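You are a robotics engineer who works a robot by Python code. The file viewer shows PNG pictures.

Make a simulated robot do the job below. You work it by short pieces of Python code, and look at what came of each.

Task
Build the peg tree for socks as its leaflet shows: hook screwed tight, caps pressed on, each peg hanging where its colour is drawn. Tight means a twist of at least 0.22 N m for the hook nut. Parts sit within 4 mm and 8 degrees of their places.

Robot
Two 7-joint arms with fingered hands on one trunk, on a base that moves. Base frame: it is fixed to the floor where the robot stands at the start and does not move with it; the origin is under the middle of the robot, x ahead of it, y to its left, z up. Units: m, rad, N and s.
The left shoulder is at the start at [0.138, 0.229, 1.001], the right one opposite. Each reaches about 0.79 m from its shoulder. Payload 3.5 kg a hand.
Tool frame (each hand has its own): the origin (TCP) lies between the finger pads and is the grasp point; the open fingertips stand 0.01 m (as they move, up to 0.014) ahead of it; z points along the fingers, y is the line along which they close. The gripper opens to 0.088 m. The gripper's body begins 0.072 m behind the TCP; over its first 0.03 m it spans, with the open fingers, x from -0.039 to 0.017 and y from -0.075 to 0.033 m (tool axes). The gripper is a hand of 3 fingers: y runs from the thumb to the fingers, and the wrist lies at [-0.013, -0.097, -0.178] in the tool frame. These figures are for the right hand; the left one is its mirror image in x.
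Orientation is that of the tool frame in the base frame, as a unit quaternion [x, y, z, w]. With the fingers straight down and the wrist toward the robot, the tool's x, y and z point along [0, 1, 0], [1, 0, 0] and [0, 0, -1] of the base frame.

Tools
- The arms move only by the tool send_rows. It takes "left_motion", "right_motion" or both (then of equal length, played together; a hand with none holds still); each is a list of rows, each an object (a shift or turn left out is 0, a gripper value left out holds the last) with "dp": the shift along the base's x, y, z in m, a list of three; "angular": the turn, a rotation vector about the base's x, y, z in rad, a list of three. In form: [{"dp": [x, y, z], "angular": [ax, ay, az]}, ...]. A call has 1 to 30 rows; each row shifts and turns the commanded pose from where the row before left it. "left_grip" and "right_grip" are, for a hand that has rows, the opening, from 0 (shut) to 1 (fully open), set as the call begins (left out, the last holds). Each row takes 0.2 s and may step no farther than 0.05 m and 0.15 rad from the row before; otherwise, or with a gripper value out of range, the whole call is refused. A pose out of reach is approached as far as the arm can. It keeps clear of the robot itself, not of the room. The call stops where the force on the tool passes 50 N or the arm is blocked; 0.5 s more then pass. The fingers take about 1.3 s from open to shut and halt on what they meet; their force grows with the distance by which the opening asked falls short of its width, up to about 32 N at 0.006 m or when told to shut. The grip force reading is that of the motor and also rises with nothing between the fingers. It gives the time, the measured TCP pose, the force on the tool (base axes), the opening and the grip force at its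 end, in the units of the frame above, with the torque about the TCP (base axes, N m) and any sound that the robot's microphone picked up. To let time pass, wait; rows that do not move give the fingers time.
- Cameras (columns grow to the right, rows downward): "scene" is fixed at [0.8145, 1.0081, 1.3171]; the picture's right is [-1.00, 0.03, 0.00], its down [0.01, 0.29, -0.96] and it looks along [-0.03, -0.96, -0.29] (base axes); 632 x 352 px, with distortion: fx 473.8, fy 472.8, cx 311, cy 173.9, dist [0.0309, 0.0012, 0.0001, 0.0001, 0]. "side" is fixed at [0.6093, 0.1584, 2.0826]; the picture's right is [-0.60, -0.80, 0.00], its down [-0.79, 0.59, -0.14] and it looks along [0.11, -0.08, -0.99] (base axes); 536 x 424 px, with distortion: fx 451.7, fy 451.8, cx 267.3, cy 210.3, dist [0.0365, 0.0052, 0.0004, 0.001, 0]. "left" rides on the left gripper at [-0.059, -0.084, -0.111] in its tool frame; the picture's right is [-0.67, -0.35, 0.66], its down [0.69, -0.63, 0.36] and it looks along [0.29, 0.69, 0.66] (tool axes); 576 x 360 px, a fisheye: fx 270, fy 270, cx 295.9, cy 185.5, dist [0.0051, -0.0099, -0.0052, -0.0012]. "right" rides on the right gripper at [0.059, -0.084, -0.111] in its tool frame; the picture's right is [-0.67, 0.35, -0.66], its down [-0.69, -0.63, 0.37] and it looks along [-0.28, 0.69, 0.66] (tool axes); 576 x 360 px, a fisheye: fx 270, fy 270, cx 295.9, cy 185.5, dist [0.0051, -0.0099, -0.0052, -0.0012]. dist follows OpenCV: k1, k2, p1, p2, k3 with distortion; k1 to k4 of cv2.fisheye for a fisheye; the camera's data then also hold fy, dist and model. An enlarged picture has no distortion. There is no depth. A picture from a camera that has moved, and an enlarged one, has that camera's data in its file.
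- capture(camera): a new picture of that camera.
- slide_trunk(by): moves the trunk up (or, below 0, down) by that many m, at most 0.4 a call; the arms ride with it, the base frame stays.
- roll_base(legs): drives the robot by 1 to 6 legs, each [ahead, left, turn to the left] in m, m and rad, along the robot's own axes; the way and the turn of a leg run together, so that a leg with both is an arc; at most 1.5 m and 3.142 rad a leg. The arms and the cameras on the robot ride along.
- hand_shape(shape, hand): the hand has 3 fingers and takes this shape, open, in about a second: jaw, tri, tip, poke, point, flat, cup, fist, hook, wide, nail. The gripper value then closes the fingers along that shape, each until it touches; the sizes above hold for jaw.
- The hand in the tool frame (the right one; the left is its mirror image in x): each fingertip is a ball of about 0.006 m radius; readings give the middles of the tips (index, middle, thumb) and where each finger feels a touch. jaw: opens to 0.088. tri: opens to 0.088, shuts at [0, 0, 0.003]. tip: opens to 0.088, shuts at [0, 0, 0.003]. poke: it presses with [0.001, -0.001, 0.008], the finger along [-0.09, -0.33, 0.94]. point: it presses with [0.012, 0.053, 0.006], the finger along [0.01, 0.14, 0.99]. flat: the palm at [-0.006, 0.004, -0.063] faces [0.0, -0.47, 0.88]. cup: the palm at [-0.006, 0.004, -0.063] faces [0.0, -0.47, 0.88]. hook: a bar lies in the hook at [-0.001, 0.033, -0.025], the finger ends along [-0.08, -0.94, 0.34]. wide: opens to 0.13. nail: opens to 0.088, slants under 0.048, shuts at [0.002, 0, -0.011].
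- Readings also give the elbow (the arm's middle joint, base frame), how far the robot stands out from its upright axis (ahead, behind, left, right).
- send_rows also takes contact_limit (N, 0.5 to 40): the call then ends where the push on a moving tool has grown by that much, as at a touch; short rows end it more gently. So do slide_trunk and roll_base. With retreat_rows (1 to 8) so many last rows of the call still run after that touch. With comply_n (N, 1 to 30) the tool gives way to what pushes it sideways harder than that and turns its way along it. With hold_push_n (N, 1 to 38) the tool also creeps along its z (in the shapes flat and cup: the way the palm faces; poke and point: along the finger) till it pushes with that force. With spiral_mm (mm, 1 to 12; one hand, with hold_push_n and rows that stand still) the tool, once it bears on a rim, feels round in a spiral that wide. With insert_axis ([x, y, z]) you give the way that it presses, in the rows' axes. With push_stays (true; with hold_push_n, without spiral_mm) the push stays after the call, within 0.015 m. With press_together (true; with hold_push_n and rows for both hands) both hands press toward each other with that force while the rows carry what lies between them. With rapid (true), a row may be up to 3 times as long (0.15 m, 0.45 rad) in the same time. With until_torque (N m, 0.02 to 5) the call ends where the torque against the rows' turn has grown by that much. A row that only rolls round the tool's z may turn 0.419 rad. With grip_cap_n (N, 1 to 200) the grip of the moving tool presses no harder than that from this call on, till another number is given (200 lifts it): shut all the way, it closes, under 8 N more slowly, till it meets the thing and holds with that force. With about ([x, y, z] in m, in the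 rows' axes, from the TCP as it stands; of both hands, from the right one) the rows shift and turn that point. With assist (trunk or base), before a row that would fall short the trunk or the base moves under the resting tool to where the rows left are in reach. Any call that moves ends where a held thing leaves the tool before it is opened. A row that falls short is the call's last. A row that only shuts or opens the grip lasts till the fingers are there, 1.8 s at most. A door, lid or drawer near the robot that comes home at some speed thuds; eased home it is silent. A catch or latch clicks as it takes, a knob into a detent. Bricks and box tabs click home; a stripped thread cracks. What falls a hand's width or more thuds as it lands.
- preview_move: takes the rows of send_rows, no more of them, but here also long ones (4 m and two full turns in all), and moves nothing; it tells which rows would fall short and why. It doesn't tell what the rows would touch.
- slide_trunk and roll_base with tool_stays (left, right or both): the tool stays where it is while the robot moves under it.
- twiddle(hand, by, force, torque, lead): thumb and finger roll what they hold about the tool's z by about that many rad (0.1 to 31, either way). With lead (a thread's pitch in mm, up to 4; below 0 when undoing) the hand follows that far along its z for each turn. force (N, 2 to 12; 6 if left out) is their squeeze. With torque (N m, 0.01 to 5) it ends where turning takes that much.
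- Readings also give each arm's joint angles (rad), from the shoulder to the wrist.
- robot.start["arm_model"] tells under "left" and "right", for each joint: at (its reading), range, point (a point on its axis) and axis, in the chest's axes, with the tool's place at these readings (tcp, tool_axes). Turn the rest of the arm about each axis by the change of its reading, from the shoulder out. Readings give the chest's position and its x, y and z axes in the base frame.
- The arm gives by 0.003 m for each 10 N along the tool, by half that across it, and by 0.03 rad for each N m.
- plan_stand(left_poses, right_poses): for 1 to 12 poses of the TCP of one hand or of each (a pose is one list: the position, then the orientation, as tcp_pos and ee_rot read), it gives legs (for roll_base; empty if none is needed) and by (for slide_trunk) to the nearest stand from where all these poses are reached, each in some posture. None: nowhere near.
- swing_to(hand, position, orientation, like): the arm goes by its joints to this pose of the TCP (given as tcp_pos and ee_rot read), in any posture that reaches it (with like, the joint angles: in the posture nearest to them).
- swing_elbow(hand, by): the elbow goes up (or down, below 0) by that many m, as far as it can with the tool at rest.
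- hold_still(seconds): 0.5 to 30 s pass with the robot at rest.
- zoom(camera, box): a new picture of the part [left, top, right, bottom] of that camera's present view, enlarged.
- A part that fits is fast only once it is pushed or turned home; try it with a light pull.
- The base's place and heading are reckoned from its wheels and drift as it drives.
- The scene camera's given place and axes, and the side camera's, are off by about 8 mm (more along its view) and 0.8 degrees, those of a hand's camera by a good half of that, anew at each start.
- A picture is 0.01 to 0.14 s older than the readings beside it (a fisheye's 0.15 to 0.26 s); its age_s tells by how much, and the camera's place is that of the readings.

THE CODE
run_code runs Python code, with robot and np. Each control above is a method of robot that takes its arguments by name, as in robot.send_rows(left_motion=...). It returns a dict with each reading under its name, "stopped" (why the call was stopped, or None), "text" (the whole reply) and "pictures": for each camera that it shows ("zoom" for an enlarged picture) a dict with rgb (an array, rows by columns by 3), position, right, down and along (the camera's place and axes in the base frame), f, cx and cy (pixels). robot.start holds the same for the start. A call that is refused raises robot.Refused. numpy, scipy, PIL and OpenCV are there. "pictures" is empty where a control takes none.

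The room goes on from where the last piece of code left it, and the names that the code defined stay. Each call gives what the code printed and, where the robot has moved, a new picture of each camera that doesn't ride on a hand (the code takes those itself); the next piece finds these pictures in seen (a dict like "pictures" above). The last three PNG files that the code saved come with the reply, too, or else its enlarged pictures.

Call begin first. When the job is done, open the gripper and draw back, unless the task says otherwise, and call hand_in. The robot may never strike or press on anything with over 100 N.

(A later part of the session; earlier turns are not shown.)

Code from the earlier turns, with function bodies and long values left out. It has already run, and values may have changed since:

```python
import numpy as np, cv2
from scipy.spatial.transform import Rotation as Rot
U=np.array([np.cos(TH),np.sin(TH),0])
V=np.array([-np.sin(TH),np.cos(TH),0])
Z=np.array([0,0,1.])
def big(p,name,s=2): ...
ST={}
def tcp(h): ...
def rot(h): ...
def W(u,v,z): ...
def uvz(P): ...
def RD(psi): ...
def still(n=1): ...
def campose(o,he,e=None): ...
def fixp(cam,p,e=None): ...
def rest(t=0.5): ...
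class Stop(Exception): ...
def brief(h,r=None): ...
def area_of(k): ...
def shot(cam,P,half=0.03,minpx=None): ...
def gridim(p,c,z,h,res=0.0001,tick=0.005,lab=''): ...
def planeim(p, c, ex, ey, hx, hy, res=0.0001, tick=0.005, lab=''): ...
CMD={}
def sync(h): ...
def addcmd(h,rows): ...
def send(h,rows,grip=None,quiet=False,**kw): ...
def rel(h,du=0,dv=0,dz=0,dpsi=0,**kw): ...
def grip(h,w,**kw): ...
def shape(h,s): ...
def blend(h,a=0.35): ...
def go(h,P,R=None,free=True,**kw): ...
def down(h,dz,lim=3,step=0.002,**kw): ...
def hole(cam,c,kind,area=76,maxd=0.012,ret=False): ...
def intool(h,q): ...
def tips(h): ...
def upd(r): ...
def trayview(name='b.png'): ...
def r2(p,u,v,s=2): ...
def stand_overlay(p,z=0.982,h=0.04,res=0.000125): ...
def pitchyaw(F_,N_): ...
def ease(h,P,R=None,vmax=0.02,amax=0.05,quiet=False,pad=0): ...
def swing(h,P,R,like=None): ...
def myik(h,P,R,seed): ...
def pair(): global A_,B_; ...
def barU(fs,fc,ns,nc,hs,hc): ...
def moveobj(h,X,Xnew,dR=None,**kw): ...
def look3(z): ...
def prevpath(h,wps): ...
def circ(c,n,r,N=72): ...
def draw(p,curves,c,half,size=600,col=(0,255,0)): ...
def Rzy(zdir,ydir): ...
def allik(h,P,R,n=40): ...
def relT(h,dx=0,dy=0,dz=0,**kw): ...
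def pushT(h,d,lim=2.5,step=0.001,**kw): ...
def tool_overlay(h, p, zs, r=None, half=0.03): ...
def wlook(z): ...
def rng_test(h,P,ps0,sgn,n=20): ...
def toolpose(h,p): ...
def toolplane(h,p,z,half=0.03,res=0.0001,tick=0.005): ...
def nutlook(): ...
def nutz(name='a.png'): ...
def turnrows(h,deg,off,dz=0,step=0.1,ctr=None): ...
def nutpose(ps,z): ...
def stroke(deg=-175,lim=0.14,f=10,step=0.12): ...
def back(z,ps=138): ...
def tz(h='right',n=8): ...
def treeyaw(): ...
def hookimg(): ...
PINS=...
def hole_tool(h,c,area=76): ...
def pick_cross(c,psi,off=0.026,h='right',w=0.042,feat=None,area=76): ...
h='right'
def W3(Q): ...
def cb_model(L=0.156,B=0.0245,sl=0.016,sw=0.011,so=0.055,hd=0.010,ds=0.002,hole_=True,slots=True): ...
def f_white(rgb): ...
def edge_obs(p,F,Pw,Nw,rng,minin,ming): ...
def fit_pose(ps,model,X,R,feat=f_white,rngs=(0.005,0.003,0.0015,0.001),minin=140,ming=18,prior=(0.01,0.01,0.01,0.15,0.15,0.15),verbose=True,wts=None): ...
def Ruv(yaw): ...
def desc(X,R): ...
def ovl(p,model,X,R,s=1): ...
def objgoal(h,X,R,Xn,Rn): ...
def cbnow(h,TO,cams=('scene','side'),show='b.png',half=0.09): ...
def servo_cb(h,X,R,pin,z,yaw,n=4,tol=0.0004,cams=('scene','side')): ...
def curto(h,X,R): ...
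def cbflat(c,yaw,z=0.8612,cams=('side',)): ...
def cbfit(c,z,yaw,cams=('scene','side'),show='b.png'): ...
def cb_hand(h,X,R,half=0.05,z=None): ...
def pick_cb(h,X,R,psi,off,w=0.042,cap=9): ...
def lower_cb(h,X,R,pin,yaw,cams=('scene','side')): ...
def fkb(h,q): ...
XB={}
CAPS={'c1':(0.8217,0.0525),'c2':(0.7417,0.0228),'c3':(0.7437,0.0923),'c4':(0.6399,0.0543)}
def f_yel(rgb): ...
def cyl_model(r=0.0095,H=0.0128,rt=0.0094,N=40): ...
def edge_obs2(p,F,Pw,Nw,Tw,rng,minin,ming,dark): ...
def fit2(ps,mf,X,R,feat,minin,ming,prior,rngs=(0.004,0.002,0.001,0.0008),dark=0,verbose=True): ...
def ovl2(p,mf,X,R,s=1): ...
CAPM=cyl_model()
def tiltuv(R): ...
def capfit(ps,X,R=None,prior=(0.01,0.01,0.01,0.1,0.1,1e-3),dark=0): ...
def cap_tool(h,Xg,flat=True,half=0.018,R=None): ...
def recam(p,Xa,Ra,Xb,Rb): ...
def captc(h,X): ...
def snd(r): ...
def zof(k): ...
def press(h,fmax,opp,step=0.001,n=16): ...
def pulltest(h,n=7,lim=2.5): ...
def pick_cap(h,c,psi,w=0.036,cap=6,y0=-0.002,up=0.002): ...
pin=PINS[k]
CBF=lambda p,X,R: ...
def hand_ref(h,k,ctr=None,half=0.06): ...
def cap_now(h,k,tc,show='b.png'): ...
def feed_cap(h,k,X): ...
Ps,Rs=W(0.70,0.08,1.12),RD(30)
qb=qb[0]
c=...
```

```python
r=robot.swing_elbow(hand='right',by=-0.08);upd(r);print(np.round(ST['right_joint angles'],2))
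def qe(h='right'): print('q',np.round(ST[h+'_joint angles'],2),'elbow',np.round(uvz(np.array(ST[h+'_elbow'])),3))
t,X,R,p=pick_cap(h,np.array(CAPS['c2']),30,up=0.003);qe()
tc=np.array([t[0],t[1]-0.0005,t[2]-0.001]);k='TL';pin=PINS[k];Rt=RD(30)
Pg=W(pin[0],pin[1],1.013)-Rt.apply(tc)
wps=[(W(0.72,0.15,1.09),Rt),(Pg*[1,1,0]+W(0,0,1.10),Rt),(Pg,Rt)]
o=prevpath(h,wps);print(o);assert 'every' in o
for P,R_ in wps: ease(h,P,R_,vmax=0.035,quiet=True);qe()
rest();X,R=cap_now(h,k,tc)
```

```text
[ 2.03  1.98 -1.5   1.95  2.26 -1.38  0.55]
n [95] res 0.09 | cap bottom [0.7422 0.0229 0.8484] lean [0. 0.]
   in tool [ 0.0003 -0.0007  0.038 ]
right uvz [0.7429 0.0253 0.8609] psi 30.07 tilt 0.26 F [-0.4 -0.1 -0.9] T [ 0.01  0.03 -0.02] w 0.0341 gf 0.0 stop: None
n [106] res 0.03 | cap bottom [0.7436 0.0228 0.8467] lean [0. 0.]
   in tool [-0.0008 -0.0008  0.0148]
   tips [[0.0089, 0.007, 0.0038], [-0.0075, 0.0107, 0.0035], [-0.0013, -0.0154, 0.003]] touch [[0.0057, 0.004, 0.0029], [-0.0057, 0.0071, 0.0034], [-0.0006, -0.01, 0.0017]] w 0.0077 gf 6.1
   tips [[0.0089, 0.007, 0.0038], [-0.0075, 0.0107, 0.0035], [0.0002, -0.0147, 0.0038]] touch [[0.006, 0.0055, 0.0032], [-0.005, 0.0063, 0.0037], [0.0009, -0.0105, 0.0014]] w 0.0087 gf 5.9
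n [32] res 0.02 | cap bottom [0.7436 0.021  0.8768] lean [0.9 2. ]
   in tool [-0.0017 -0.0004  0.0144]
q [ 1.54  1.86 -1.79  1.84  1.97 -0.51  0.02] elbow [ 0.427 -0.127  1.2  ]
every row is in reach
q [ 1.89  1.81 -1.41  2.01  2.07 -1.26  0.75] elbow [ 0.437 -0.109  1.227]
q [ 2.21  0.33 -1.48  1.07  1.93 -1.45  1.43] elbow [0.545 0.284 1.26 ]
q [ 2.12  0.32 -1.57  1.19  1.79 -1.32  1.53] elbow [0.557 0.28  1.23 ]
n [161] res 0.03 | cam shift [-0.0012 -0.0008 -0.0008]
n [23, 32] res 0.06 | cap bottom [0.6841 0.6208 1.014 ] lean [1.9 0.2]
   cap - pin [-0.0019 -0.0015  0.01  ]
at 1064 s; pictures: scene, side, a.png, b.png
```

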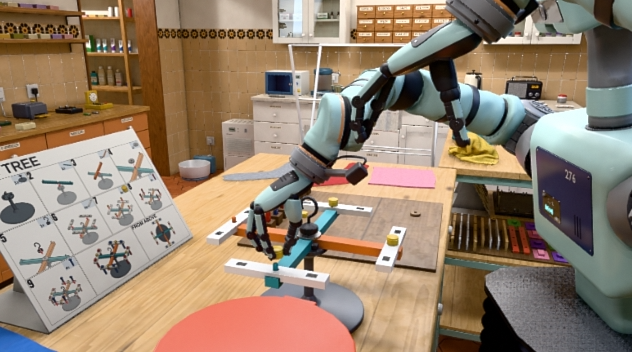

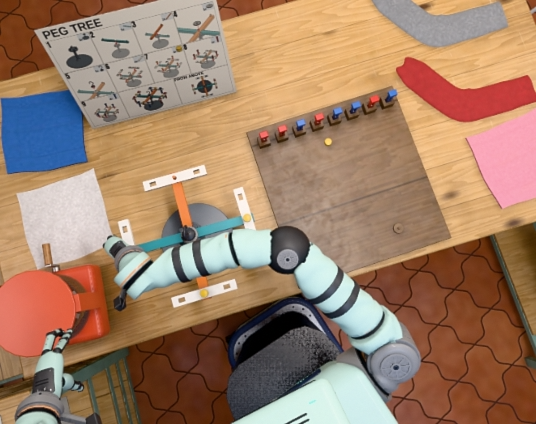

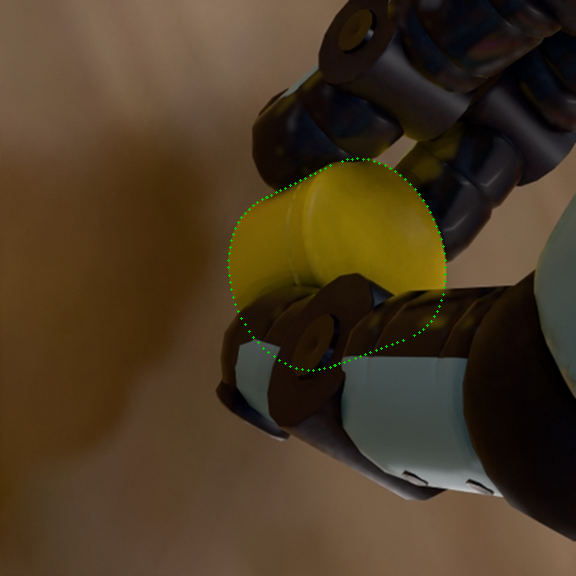

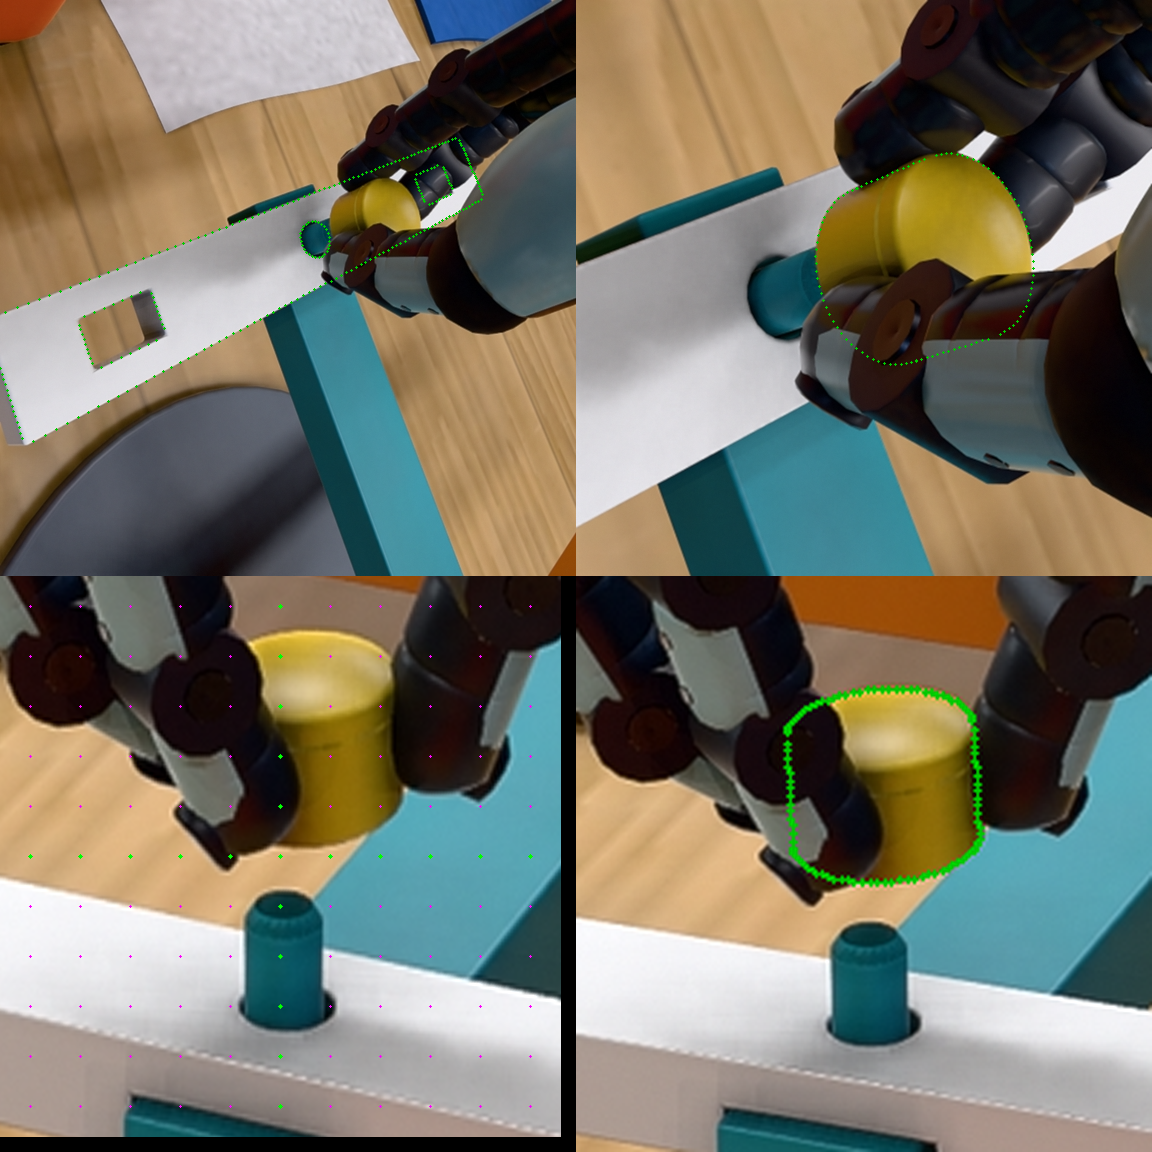

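```python
PINS['TL']=PINS['TL']+[-0.0002,-0.0001,0];pin=PINS[k]
def feed_cap(h,k,X,tries=3):
    global Xlast
    pin=PINS[k];tc=captc(h,X);e=uvz(X)-pin
    go(h,CMD[h][0]+W(-e[0],-e[1],0.004-e[2]),CMD[h][1],step=0.002,contact_limit=2.0,quiet=True,pad=1);rest();X,R=cap_now(h,k,tc,show=None);e=uvz(X)-pin;Xlast=X
    for tr in range(tries):
        for i in range(2):
            if np.hypot(e[0],e[1])>0.0006:
                tc=captc(h,X);rel(h,du=-0.8*e[0],dv=-0.8*e[1],quiet=True,pad=2);rest();X,R=cap_now(h,k,tc,show=None);e=uvz(X)-pin;Xlast=X
        if np.hypot(e[0],e[1])>0.0015: raise Stop('not centred')
        tc=rot(h).inv().apply(X-tcp(h))
        r=down(h,uvz(X)[2]-0.9935,2.5,0.001);rest();X,R=cap_now(h,k,captc(h,tcp(h)+rot(h).apply(tc)));e=uvz(X)-pin;Xlast=X
        if uvz(X)[2]<0.997: return X
        if uvz(X)[2]>1.002:
            tc=rot(h).inv().apply(X-tcp(h));rel(h,dz=0.002,quiet=True,pad=1);rest();X,R=cap_now(h,k,captc(h,tcp(h)+rot(h).apply(tc)),show=None);e=uvz(X)-pin;Xlast=X
    raise Stop('cap not down')
X=feed_cap(h,k,X)
```

```text
n [144] res 0.05 | cam shift [ 0.     -0.0016 -0.001 ]
n [29, 21] res 0.08 | cap bottom [0.6858 0.6205 1.009 ] lean [0.2 1.9]
   cap - pin [ 0.     -0.0017  0.005 ]
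n [148] res 0.08 | cam shift [ 0.0001 -0.0012 -0.0014]
n [30, 25] res 0.06 | cap bottom [0.6859 0.6217 1.0095] lean [-0.6  2.8]
   cap - pin [ 0.0001 -0.0005  0.0055]
right uvz [0.6871 0.6266 1.0068] psi 29.91 tilt 0.16 F [-0.7  0.2  0.4] T [-0.   -0.02  0.02] w 0.0083 gf 4.8 stop: stopped in row 16 (right hand): the force on the tool changed by as much as was asked; the commanded pose now lies on the row's line, as far along as the tool got
   >> right_touch: [[0.0057, 0.0044, 0.0018], [-0.0064, 0.0067, 0.0031], [-0.0001, -0.0102, 0.0016]] | stopped in row 16 (right hand): the force on the tool changed by as much as was asked; the commanded pose now lies on the row's line, as far along as the tool got
n [115] res 0.07 | cam shift [-0.0013 -0.0022 -0.001 ]
n [24, 26] res 0.09 | cap bottom [0.6869 0.6218 0.9944] lean [1.4 0.5]
   cap - pin [ 0.0011 -0.0004 -0.0096]
at 1071 s; pictures: scene, side, b.png
```

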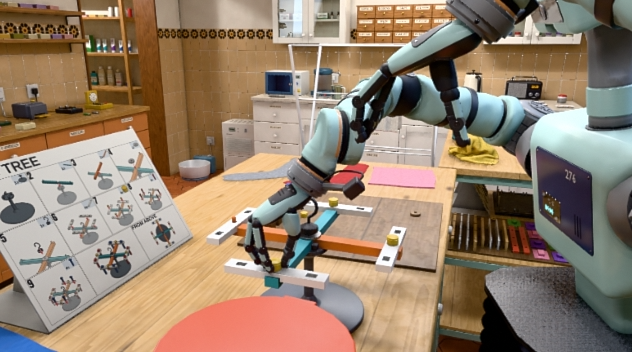

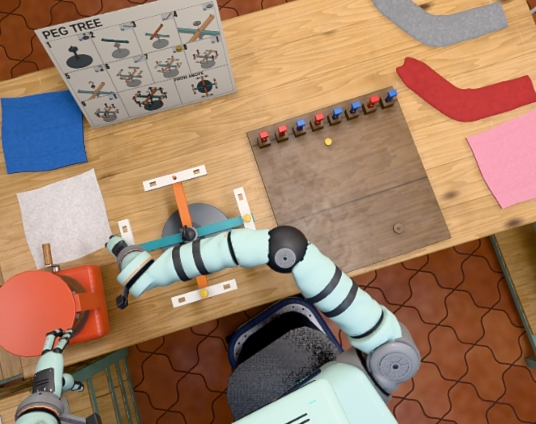

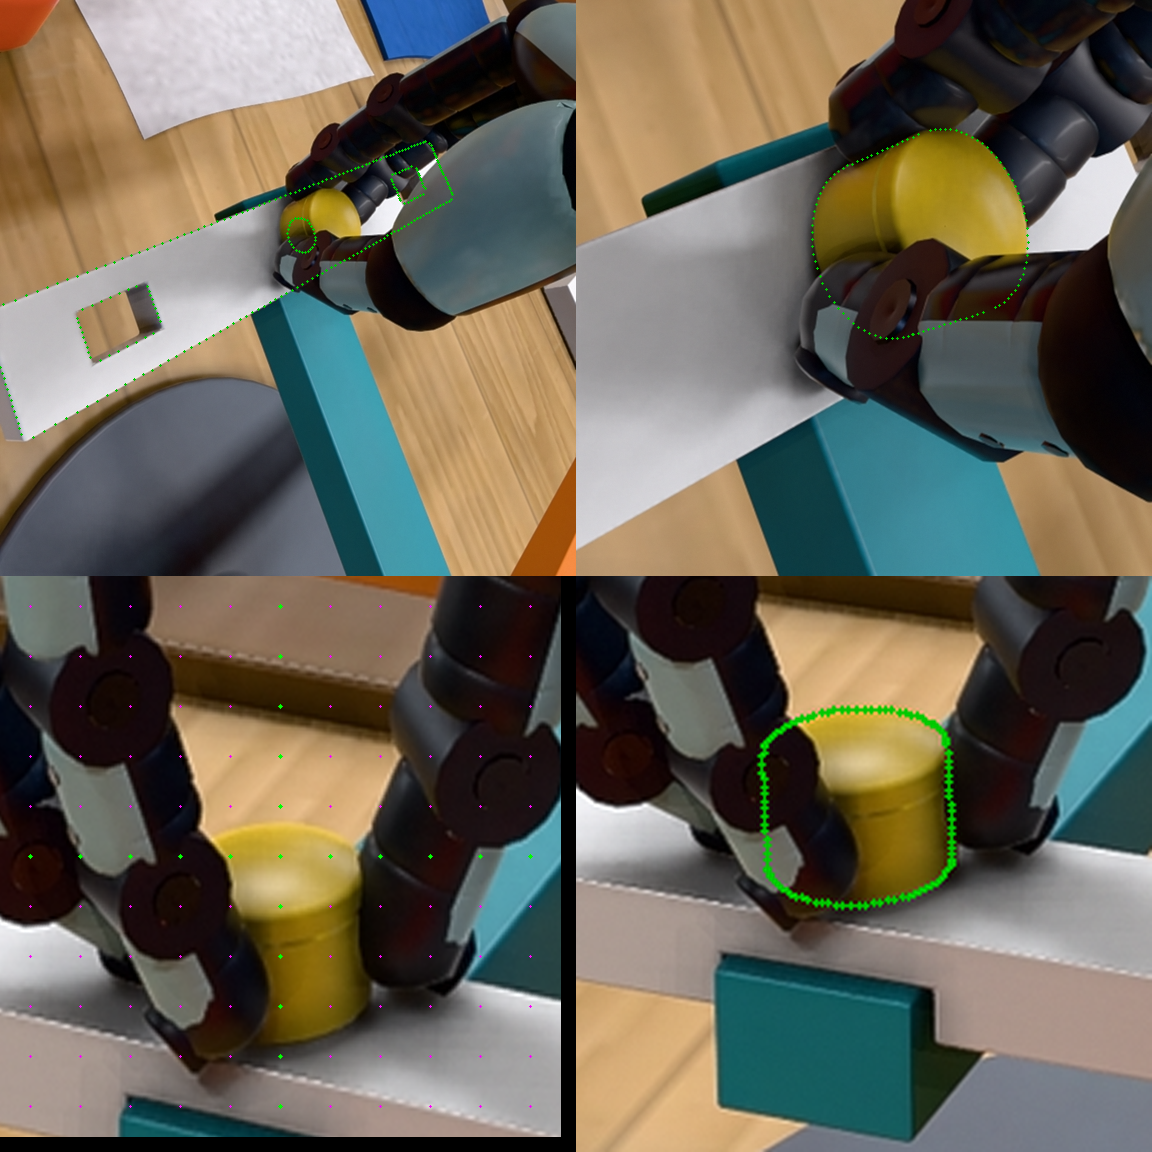

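```python
def press_cap(h,k,opp):
    pin=PINS[k]
    grip(h,0.034,quiet=True);rest();rel(h,dz=0.028,step=0.008,quiet=True)
    send(h,still(1),grip=0,grip_cap_n=15,quiet=True);rest();tips(h)
    t,X,R,p=cap_tool(h,W(pin[0],pin[1],0.9943));ovl2(p,CAPM,X,R).save('a.png')
    if np.hypot(t[0],t[1])>0.006: raise Stop('check')
    relT(h,dx=t[0]+0.0005,dy=t[1]-0.002,dz=0.006,quiet=True,step=0.003)
    r=down(h,0.016,2.0,0.001);rest()
    press(h,13,opp)
    big(shot('scene',W(*pin)+W(0,0,0.01),0.03),'c.png',2)
press_cap(h,k,'ON')
```

```text
tips [[0.0057, 0.0042, 0.0023], [-0.0065, -0.0004, 0.0032], [0.0009, 0.0005, 0.0003]] touch None w 0.0002 gf 15.2
n [63] res 0.01 | cap bottom [0.6894 0.6221 0.9927] lean [-0. -0.]
   in tool [-0.0021 -0.      0.0421]
right uvz [0.6872 0.6244 1.02  ] psi 29.91 tilt 0.16 F [0.4 0.3 0.4] T [ 0.03 -0.02 -0.04] w 0.0002 gf 15.2 stop: stopped in row 11 (right hand): the force on the tool changed by as much as was asked; the commanded pose now lies on the row's line, as far along as the tool got
   >> stopped in row 11 (right hand): the force on the tool changed by as much as was asked; the commanded pose now lies on the row's line, as far along as the tool got
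[0.6871 0.6243 1.0199] [ 0.1 -0.   1.6] far end dz 0.00 []
[0.6869 0.6247 1.0184] [0.8 0.3 3.8] far end dz 0.01 []
[0.687  0.6247 1.0183] [0.1 0.2 5.7] far end dz 0.02 []
[0.6866 0.6246 1.0182] [0.9 0.4 8. ] far end dz 0.04 []
[0.6867 0.6244 1.0182] [ 0.3  1.6 10.1] far end dz 0.06 ['heard: snap']
at 1087 s; pictures: scene, side, a.png, c.png
```

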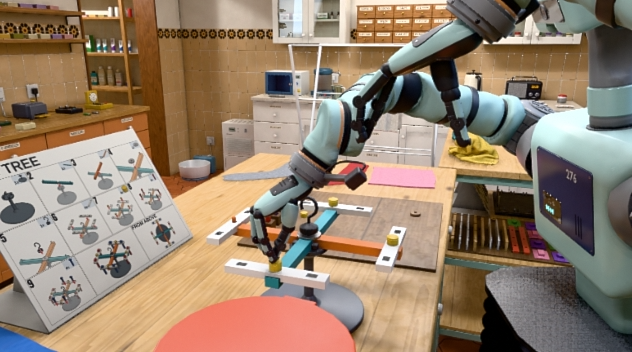

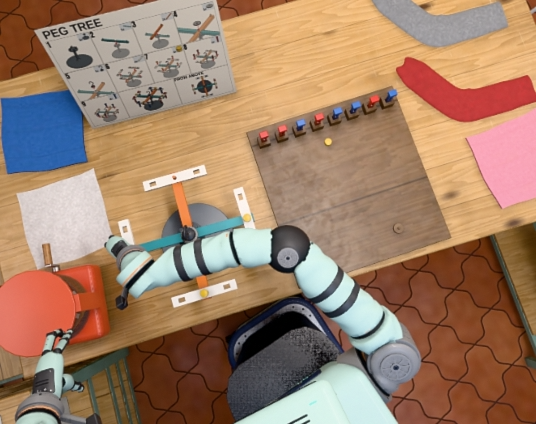

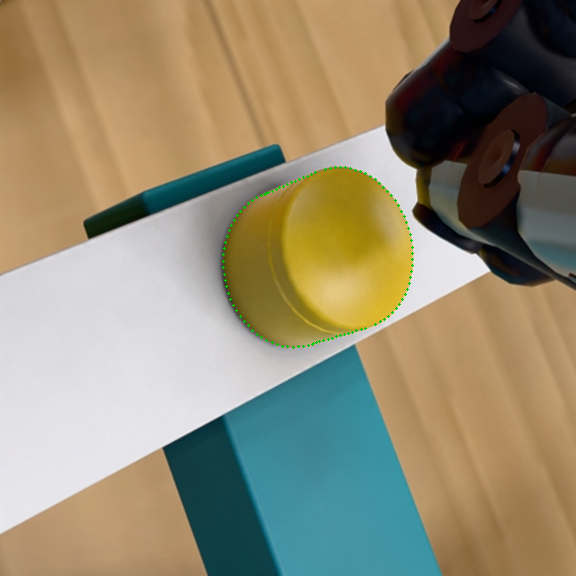

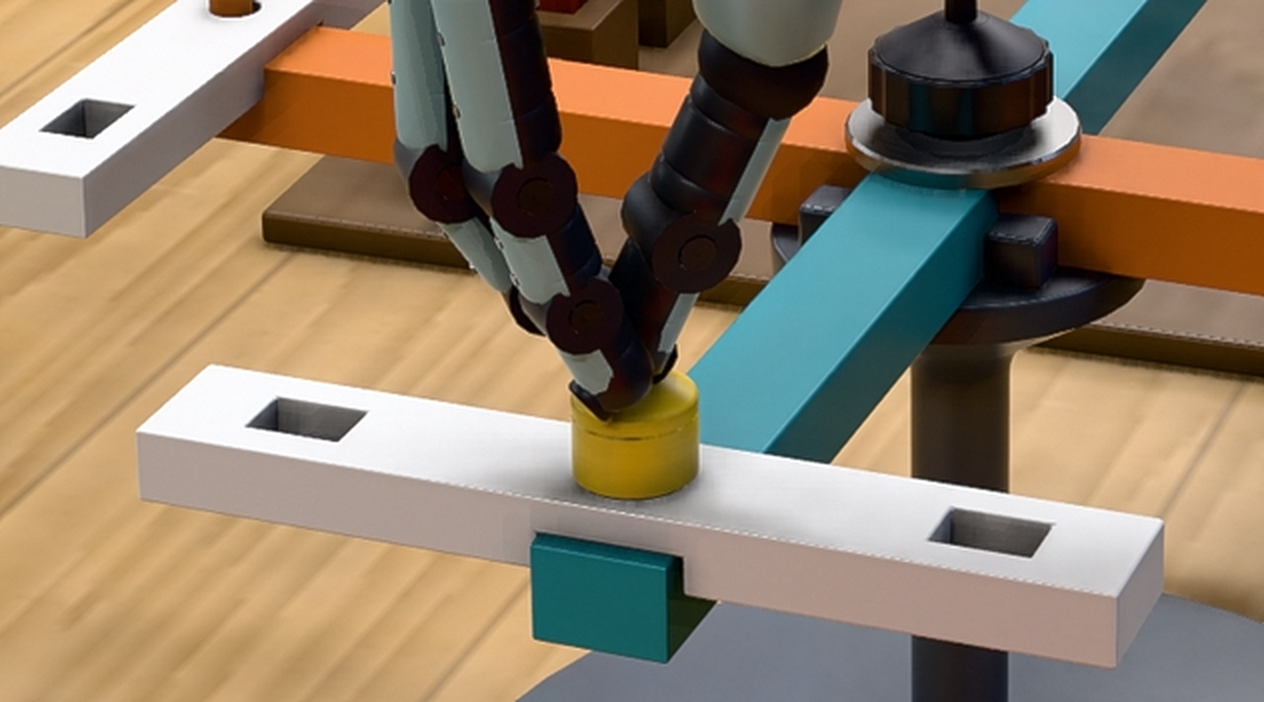

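```python
rel(h,dz=0.03,step=0.006,quiet=True);rel(h,dz=0.055,quiet=True,grip=0.036/0.088)
go(h,W(0.72,0.17,1.09),RD(40),quiet=True);rest();qe()
c=np.array(CAPS['c1'])
for ps_ in(85,75,65,-75):
    print(ps_,str(prevpath(h,[(W(c[0],c[1],0.97),RD(ps_)),(W(c[0],c[1],0.857),RD(ps_)),(W(c[0],c[1],0.97),RD(ps_)),(W(0.78,0.2,1.06),RD(15)),(W(0.8236,0.47,1.06),RD(15)),(W(0.8236,0.47,1.0),RD(15))]))[:250])
```

```text
q [ 1.78  1.76 -1.3   1.97  2.15 -1.22  0.54] elbow [ 0.449 -0.104  1.225]
85 every row is in reach
75 every row is in reach
65 every row is in reach
-75 every row is in reach
at 1094 s; pictures: scene, side
```

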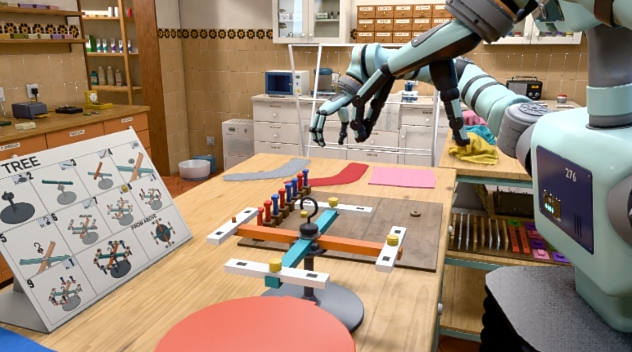

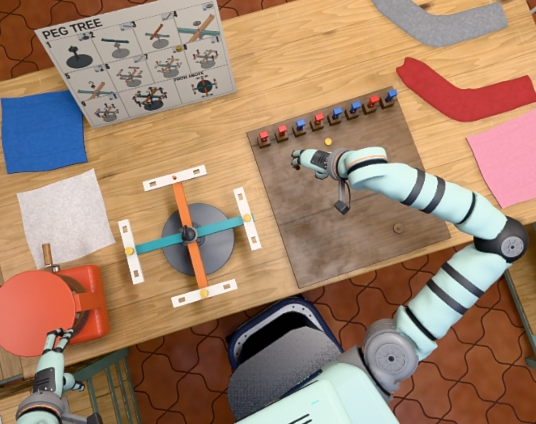

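```python
print('OF',end=' ');XB['OF']=cbfit(PINS['OF'],0.994,87.5,show=None)
go(h,W(c[0],c[1],0.97),RD(80),quiet=True)
t,X,R,p=pick_cap(h,c,80,up=0.003);qe()
tc=np.array([t[0],t[1]-0.0005,t[2]-0.001]);k='OF';pin=PINS[k];Rt=RD(15)
Pg=W(pin[0],pin[1],1.013)-Rt.apply(tc)
wps=[(W(c[0]-0.01,c[1],0.98),RD(80)),(W(0.78,0.2,1.06),Rt),(Pg*[1,1,0]+W(0,0,1.06),Rt),(Pg,Rt)]
o=prevpath(h,wps);print(o);assert 'every' in o
for P,R_ in wps: ease(h,P,R_,vmax=0.035,quiet=True);qe()
rest();X,R=cap_now(h,k,tc)
```

```text
OF n [275, 284] med res mm 0.065 | c [0.8229 0.4706 0.994 ] yaw 87.63 pitch(+x up) -0.09 roll(+y up) -0.25
n [102] res 0.03 | cap bottom [0.8235 0.053  0.8475] lean [0. 0.]
   in tool [ 0.0001 -0.0012  0.0378]
right uvz [0.8213 0.0554 0.8626] psi 79.95 tilt 0.11 F [-0.1 -0.   0.4] T [-0.02  0.    0.  ] w 0.0343 gf 0.1 stop: None
n [95] res 0.00 | cap bottom [0.8226 0.0532 0.8466] lean [ 0. -0.]
   in tool [-0.0008 -0.0015  0.0166]
   tips [[0.0079, 0.0109, 0.003], [-0.0079, 0.0118, 0.0037], [-0.0001, -0.0131, 0.0023]] touch [[0.0049, 0.0085, 0.0032], [-0.0063, 0.0079, 0.0024], [-0.0013, -0.0087, 0.004]] w 0.0107 gf 4.8
   tips [[0.0079, 0.0109, 0.003], [-0.0079, 0.0118, 0.0037], [-0.0001, -0.0131, 0.0023]] touch [[0.0048, 0.0082, 0.0029], [-0.0065, 0.0083, 0.0033], [-0.001, -0.0096, 0.0036]] w 0.0107 gf 4.8
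n [41] res 0.01 | cap bottom [0.8241 0.0555 0.8763] lean [-0.4 -2. ]
   in tool [-0.0018  0.0015  0.0169]
q [ 1.07  1.27 -0.85  0.96  2.59 -1.58 -0.88] elbow [ 0.529 -0.059  1.093]
every row is in reach
q [ 1.18  1.39 -0.82  1.06  2.66 -1.73 -0.68] elbow [ 0.52  -0.07   1.133]
q [ 1.55  1.47 -1.06  1.85  1.79 -1.48  1.24] elbow [ 0.515 -0.061  1.195]
q [ 1.83  0.61 -1.18  1.16  1.63 -1.63  1.44] elbow [0.601 0.181 1.186]
q [ 1.79  0.62 -1.23  1.2   1.59 -1.57  1.46] elbow [0.606 0.177 1.177]
n [237] res 0.00 | cam shift [-0.0015 -0.0014  0.0002]
n [43, 54] res 0.13 | cap bottom [0.8225 0.4694 1.016 ] lean [-3.6 -2.4]
   cap - pin [-0.0011 -0.0014  0.012 ]
at 1121 s; pictures: scene, side, a.png, b.png
```

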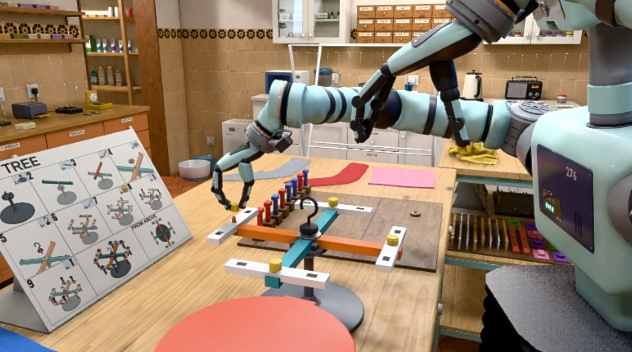

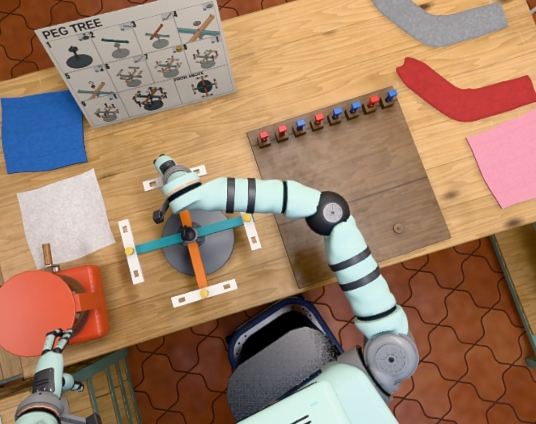

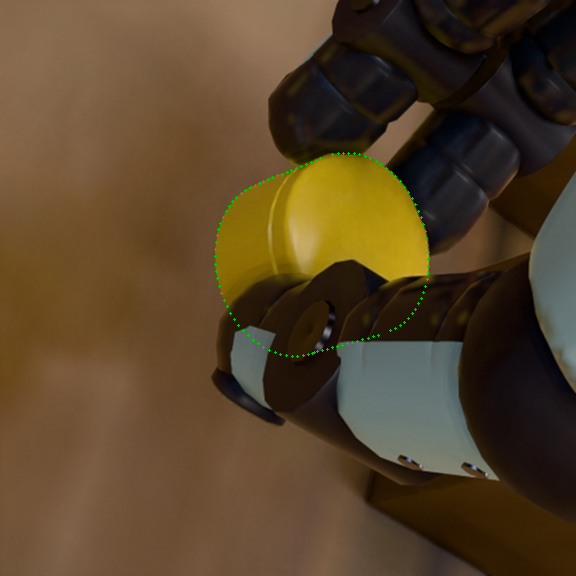

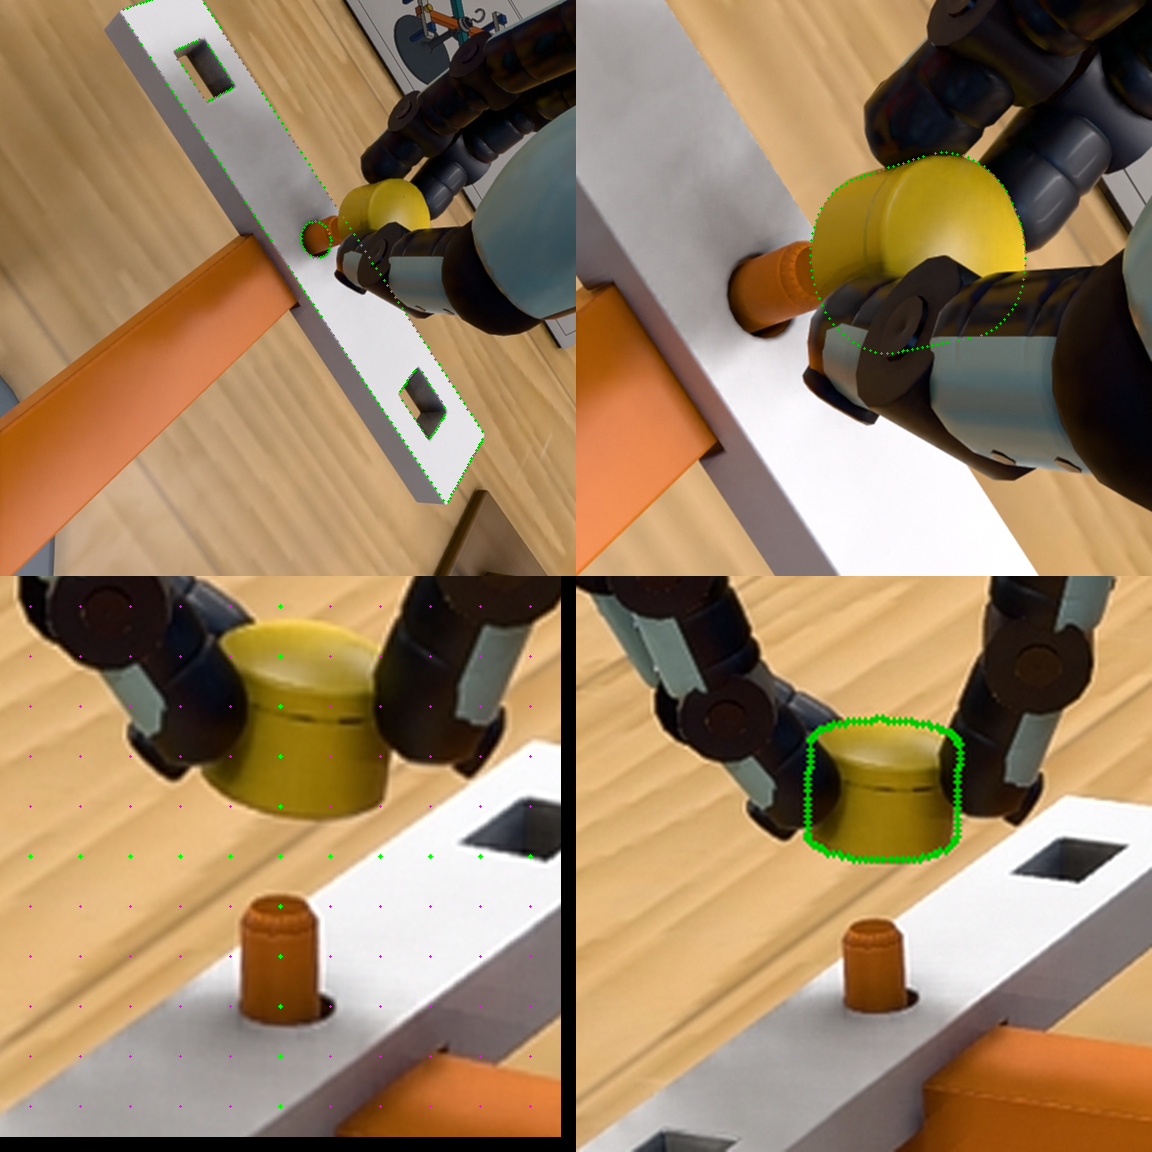

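```python
tc=captc(h,X)
dR=Rot.from_rotvec(np.cross(Z,np.radians(5.0)*U+np.radians(2.2)*V))
moveobj(h,X,X,dR,quiet=True,pad=1);rest();X,R=cap_now(h,k,tc,show=None)
X=feed_cap(h,k,X)
```

```text
n [234] res 0.00 | cam shift [-0.0009 -0.0024  0.0001]
n [43, 63] res 0.12 | cap bottom [0.8236 0.4698 1.0159] lean [ 0.5 -2.4]
   cap - pin [-0.     -0.001   0.0119]
n [225] res 0.01 | cam shift [-0.0007 -0.0011  0.0008]
n [38, 52] res 0.11 | cap bottom [0.8232 0.4706 1.0074] lean [ 1.8 -2.4]
   cap - pin [-0.0004 -0.0002  0.0034]
right uvz [0.8235 0.4738 1.0085] psi 15.01 tilt 5.25 F [0.3 0.3 0.2] T [ 0.02 -0.03  0.  ] w 0.0104 gf 6.4 stop: stopped in row 14 (right hand): the force on the tool changed by as much as was asked; the commanded pose now lies on the row's line, as far along as the tool got
   >> right_touch: [[0.005, 0.0065, 0.0018], [-0.006, 0.0097, 0.004], [-0.0014, -0.0092, 0.0029]] | stopped in row 14 (right hand): the force on the tool changed by as much as was asked; the commanded pose now lies on the row's line, as far along as the tool got
n [199] res 0.00 | cam shift [-0.0006 -0.0008 -0.0009]
n [33, 57] res 0.09 | cap bottom [0.8235 0.4705 0.9945] lean [-0.4 -1. ]
   cap - pin [-0.0001 -0.0003 -0.0095]
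at 1128 s; pictures: scene, side, b.png
```

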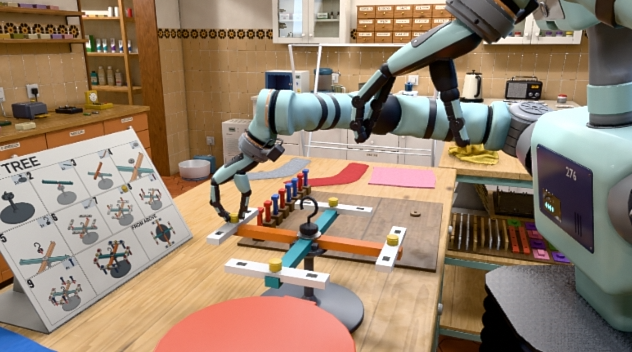

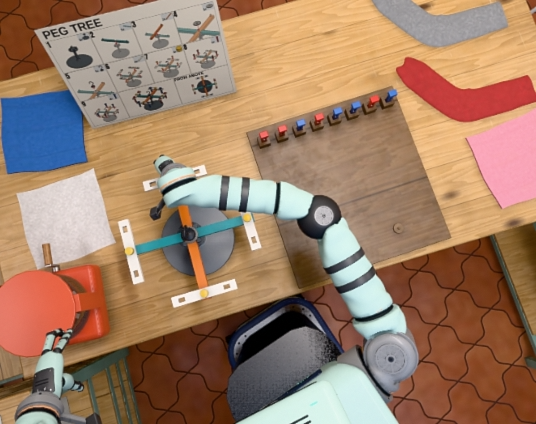

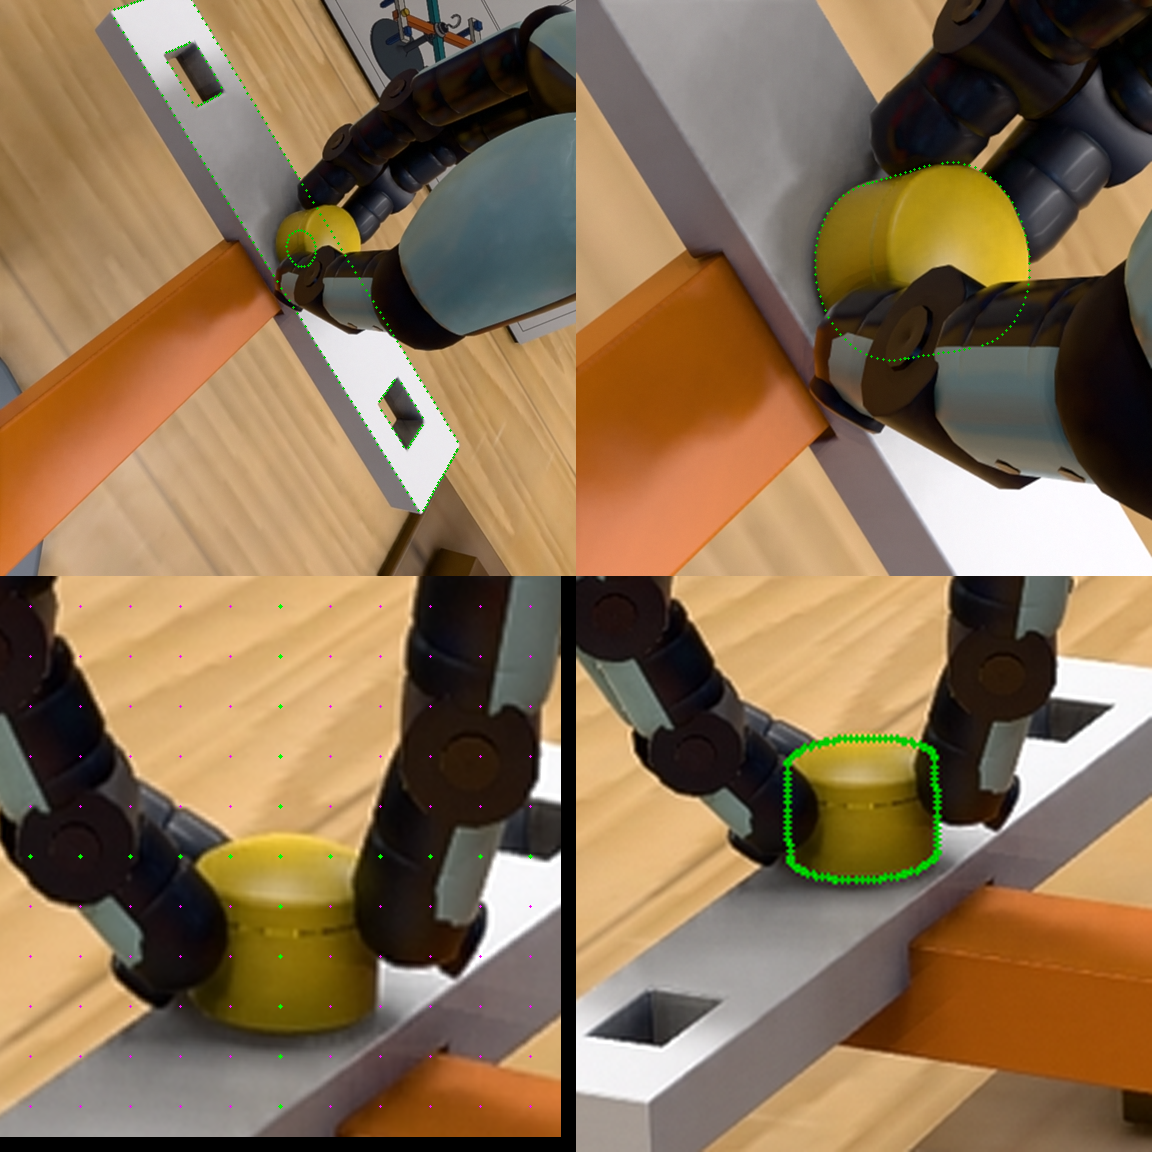

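```python
grip(h,0.034,quiet=True);rest();rel(h,dz=0.028,step=0.008,quiet=True);go(h,CMD[h][0],RD(15),quiet=True)
send(h,still(1),grip=0,grip_cap_n=15,quiet=True);rest();tips(h)
t,X,R,p=cap_tool(h,W(pin[0],pin[1],0.9943));ovl2(p,CAPM,X,R).save('a.png')
assert np.hypot(t[0],t[1])<0.006
relT(h,dx=t[0]+0.0005,dy=t[1]-0.002,dz=0.006,quiet=True,step=0.003)
r=down(h,0.018,2.0,0.001);rest()
press(h,13,'ON')
big(shot('scene',W(*pin)+W(0,0,0.01),0.03),'c.png',2)
```

```text
tips [[0.0076, -0.0006, 0.0027], [-0.01, -0.0021, 0.0009], [-0.0009, -0.0001, 0.0004]] touch None w 0.0 gf 14.4
n [60] res 0.01 | cap bottom [0.8254 0.472  0.9932] lean [0. 0.]
   in tool [-0.002   0.0018  0.0456]
right uvz [0.8236 0.4721 1.0189] psi 14.98 tilt 0.26 F [0.5 0.9 0.6] T [ 0.    0.03 -0.03] w 0.0 gf 15.2 stop: stopped in row 14 (right hand): the force on the tool changed by as much as was asked; the commanded pose now lies on the row's line, as far along as the tool got
   >> stopped in row 14 (right hand): the force on the tool changed by as much as was asked; the commanded pose now lies on the row's line, as far along as the tool got
[0.8238 0.4715 1.0188] [0.2 0.1 1.3] far end dz -0.02 []
[0.824  0.4717 1.0186] [0.5 0.2 3.4] far end dz 0.02 []
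[0.8235 0.4719 1.0183] [1.  1.  5.1] far end dz -0.03 []
[0.8237 0.4717 1.0183] [0.3 1.6 5.4] far end dz -0.10 []
[0.8234 0.4715 1.0183] [1.1 1.4 8. ] far end dz -0.17 []
[0.8241 0.4721 1.0184] [1.8 0.9 9.4] far end dz -0.10 []
[0.8244 0.4723 1.0183] [ 1.9  0.9 11.1] far end dz -0.07 []
[0.823  0.4722 1.0175] [ 1.4  1.9 13.1] far end dz -0.17 []
at 1146 s; pictures: scene, side, a.png, c.png
```

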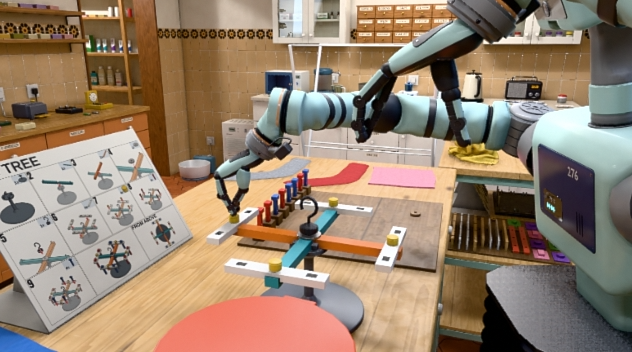

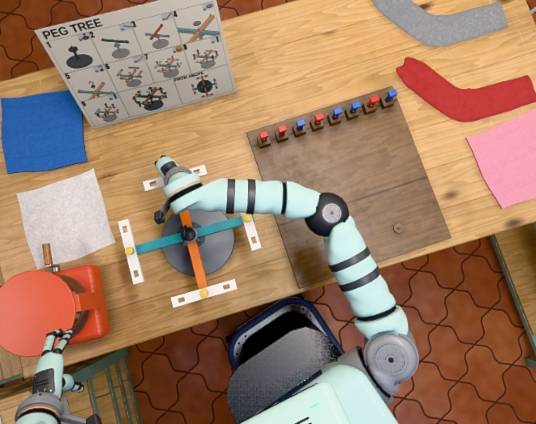

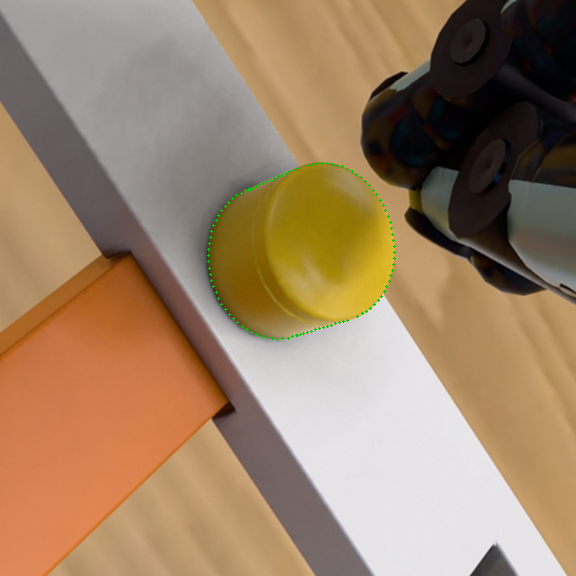

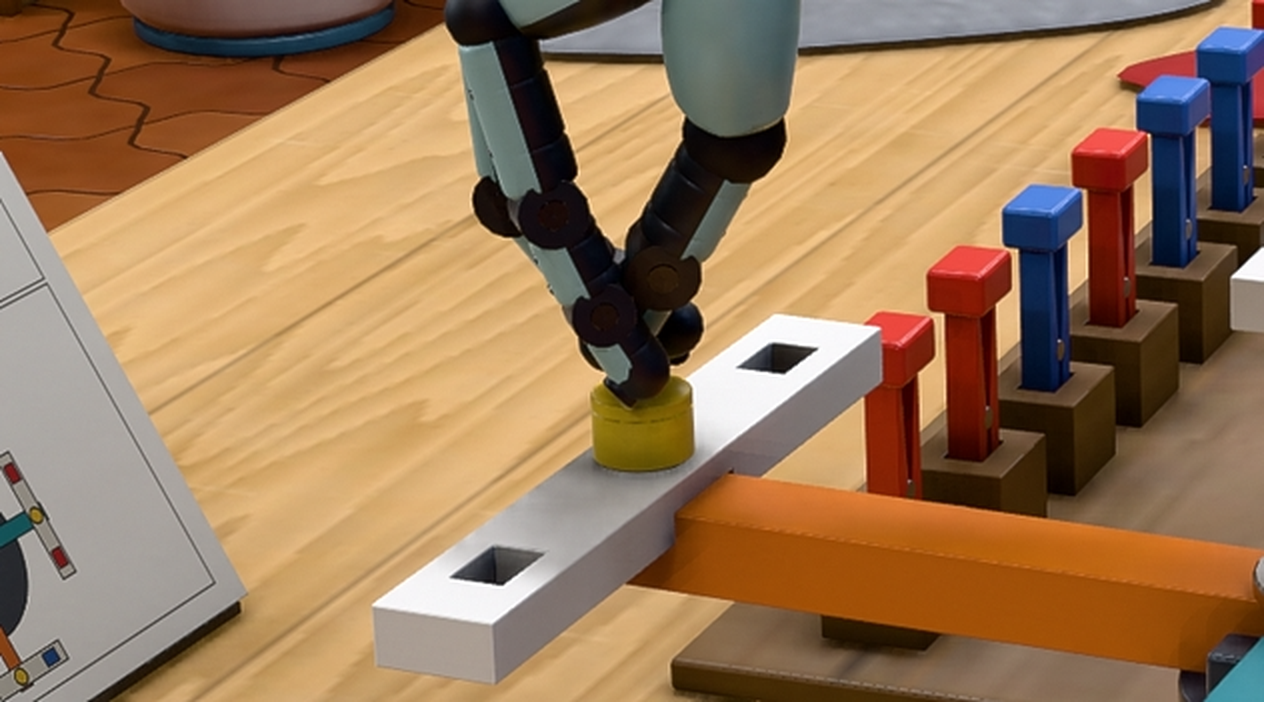

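```python
print({k_:v for k_,v in ST.items() if 'heard' in k_})
_upd0=upd
def upd(r):
    s=snd(r)
    if s: print('   [SOUND]',s)
    return _upd0(r)
tips(h)
rel(h,dz=0.012,step=0.003,quiet=True);rel(h,dz=0.015,quiet=True);grip(h,0.036,quiet=True);rest()
Xc,Rc=capfit([shot('scene',W(*pin),0.02)],W(pin[0],pin[1],0.9943),prior=(0.005,1e-4,0.005,0.05,0.05,1e-3))
def regrip_cap(h,k,psi):
    pin=PINS[k];Rt=RD(psi);Pg=W(pin[0],pin[1],0.9943)-Rt.apply([0,-0.001,0.0125])
    go(h,Pg+W(0,0,0.022),Rt,quiet=True,step=0.01,grip=0.036/0.088);rest();t,X,R,p=cap_tool(h,W(pin[0],pin[1],0.9943))
    if np.hypot(t[0],t[1])>0.006: raise Stop('check')
    relT(h,dx=t[0]+0.0005,dy=t[1]+0.0005,quiet=True,pad=1);down(h,0.022,2.0,0.002);rest()
    send(h,still(1),grip=0,grip_cap_n=6,quiet=True);rest();tips(h)
regrip_cap(h,k,15)
print(pulltest(h,5))
X,R=cap_now(h,k,captc(h,W(pin[0],pin[1],0.996)))
```

```text
{'heard': 'snap'}
   tips [[0.0071, -0.0016, 0.0016], [-0.009, -0.004, 0.0001], [0.0003, 0.0048, -0.0009]] touch [[0.0051, 0.0021, 0.0049], None, None] w 0.0 gf 14.7
n [71] res 0.08 | cap bottom [0.8224 0.4704 0.9943] lean [ 1.9 -0. ]
n [58] res 0.01 | cap bottom [0.825  0.4714 0.9932] lean [ 0. -0.]
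   in tool [-0.0009  0.0009  0.039 ]
right uvz [0.8262 0.4711 1.0081] psi 14.90 tilt 0.32 F [ 0.1 -0.4  0. ] T [ 0.03 -0.    0.  ] w 0.0342 gf 0.1 stop: None
   tips [[0.0079, 0.0093, 0.0041], [-0.007, 0.0097, 0.0028], [-0.0003, -0.017, 0.0024]] touch [[0.0061, 0.006, 0.0023], [-0.0034, 0.005, 0.0032], [0.0, -0.012, 0.0024]] w 0.0107 gf 5.1
[0.8273 0.4701 1.0089] [ 1.  -0.   0.1] []
[0.8263 0.4711 1.01  ] [ 0.8 -0.6 -1. ] []
[0.8261 0.4708 1.0121] [ 2.7  0.1 -3.1] []
True
n [212] res 0.01 | cam shift [-0.0019 -0.001  -0.0008]
n [38, 56] res 0.07 | cap bottom [0.8234 0.4708 0.9944] lean [-1.2 -0.8]
   cap - pin [-0.0002 -0.     -0.0096]
at 1160 s; pictures: scene, side, b.png
```

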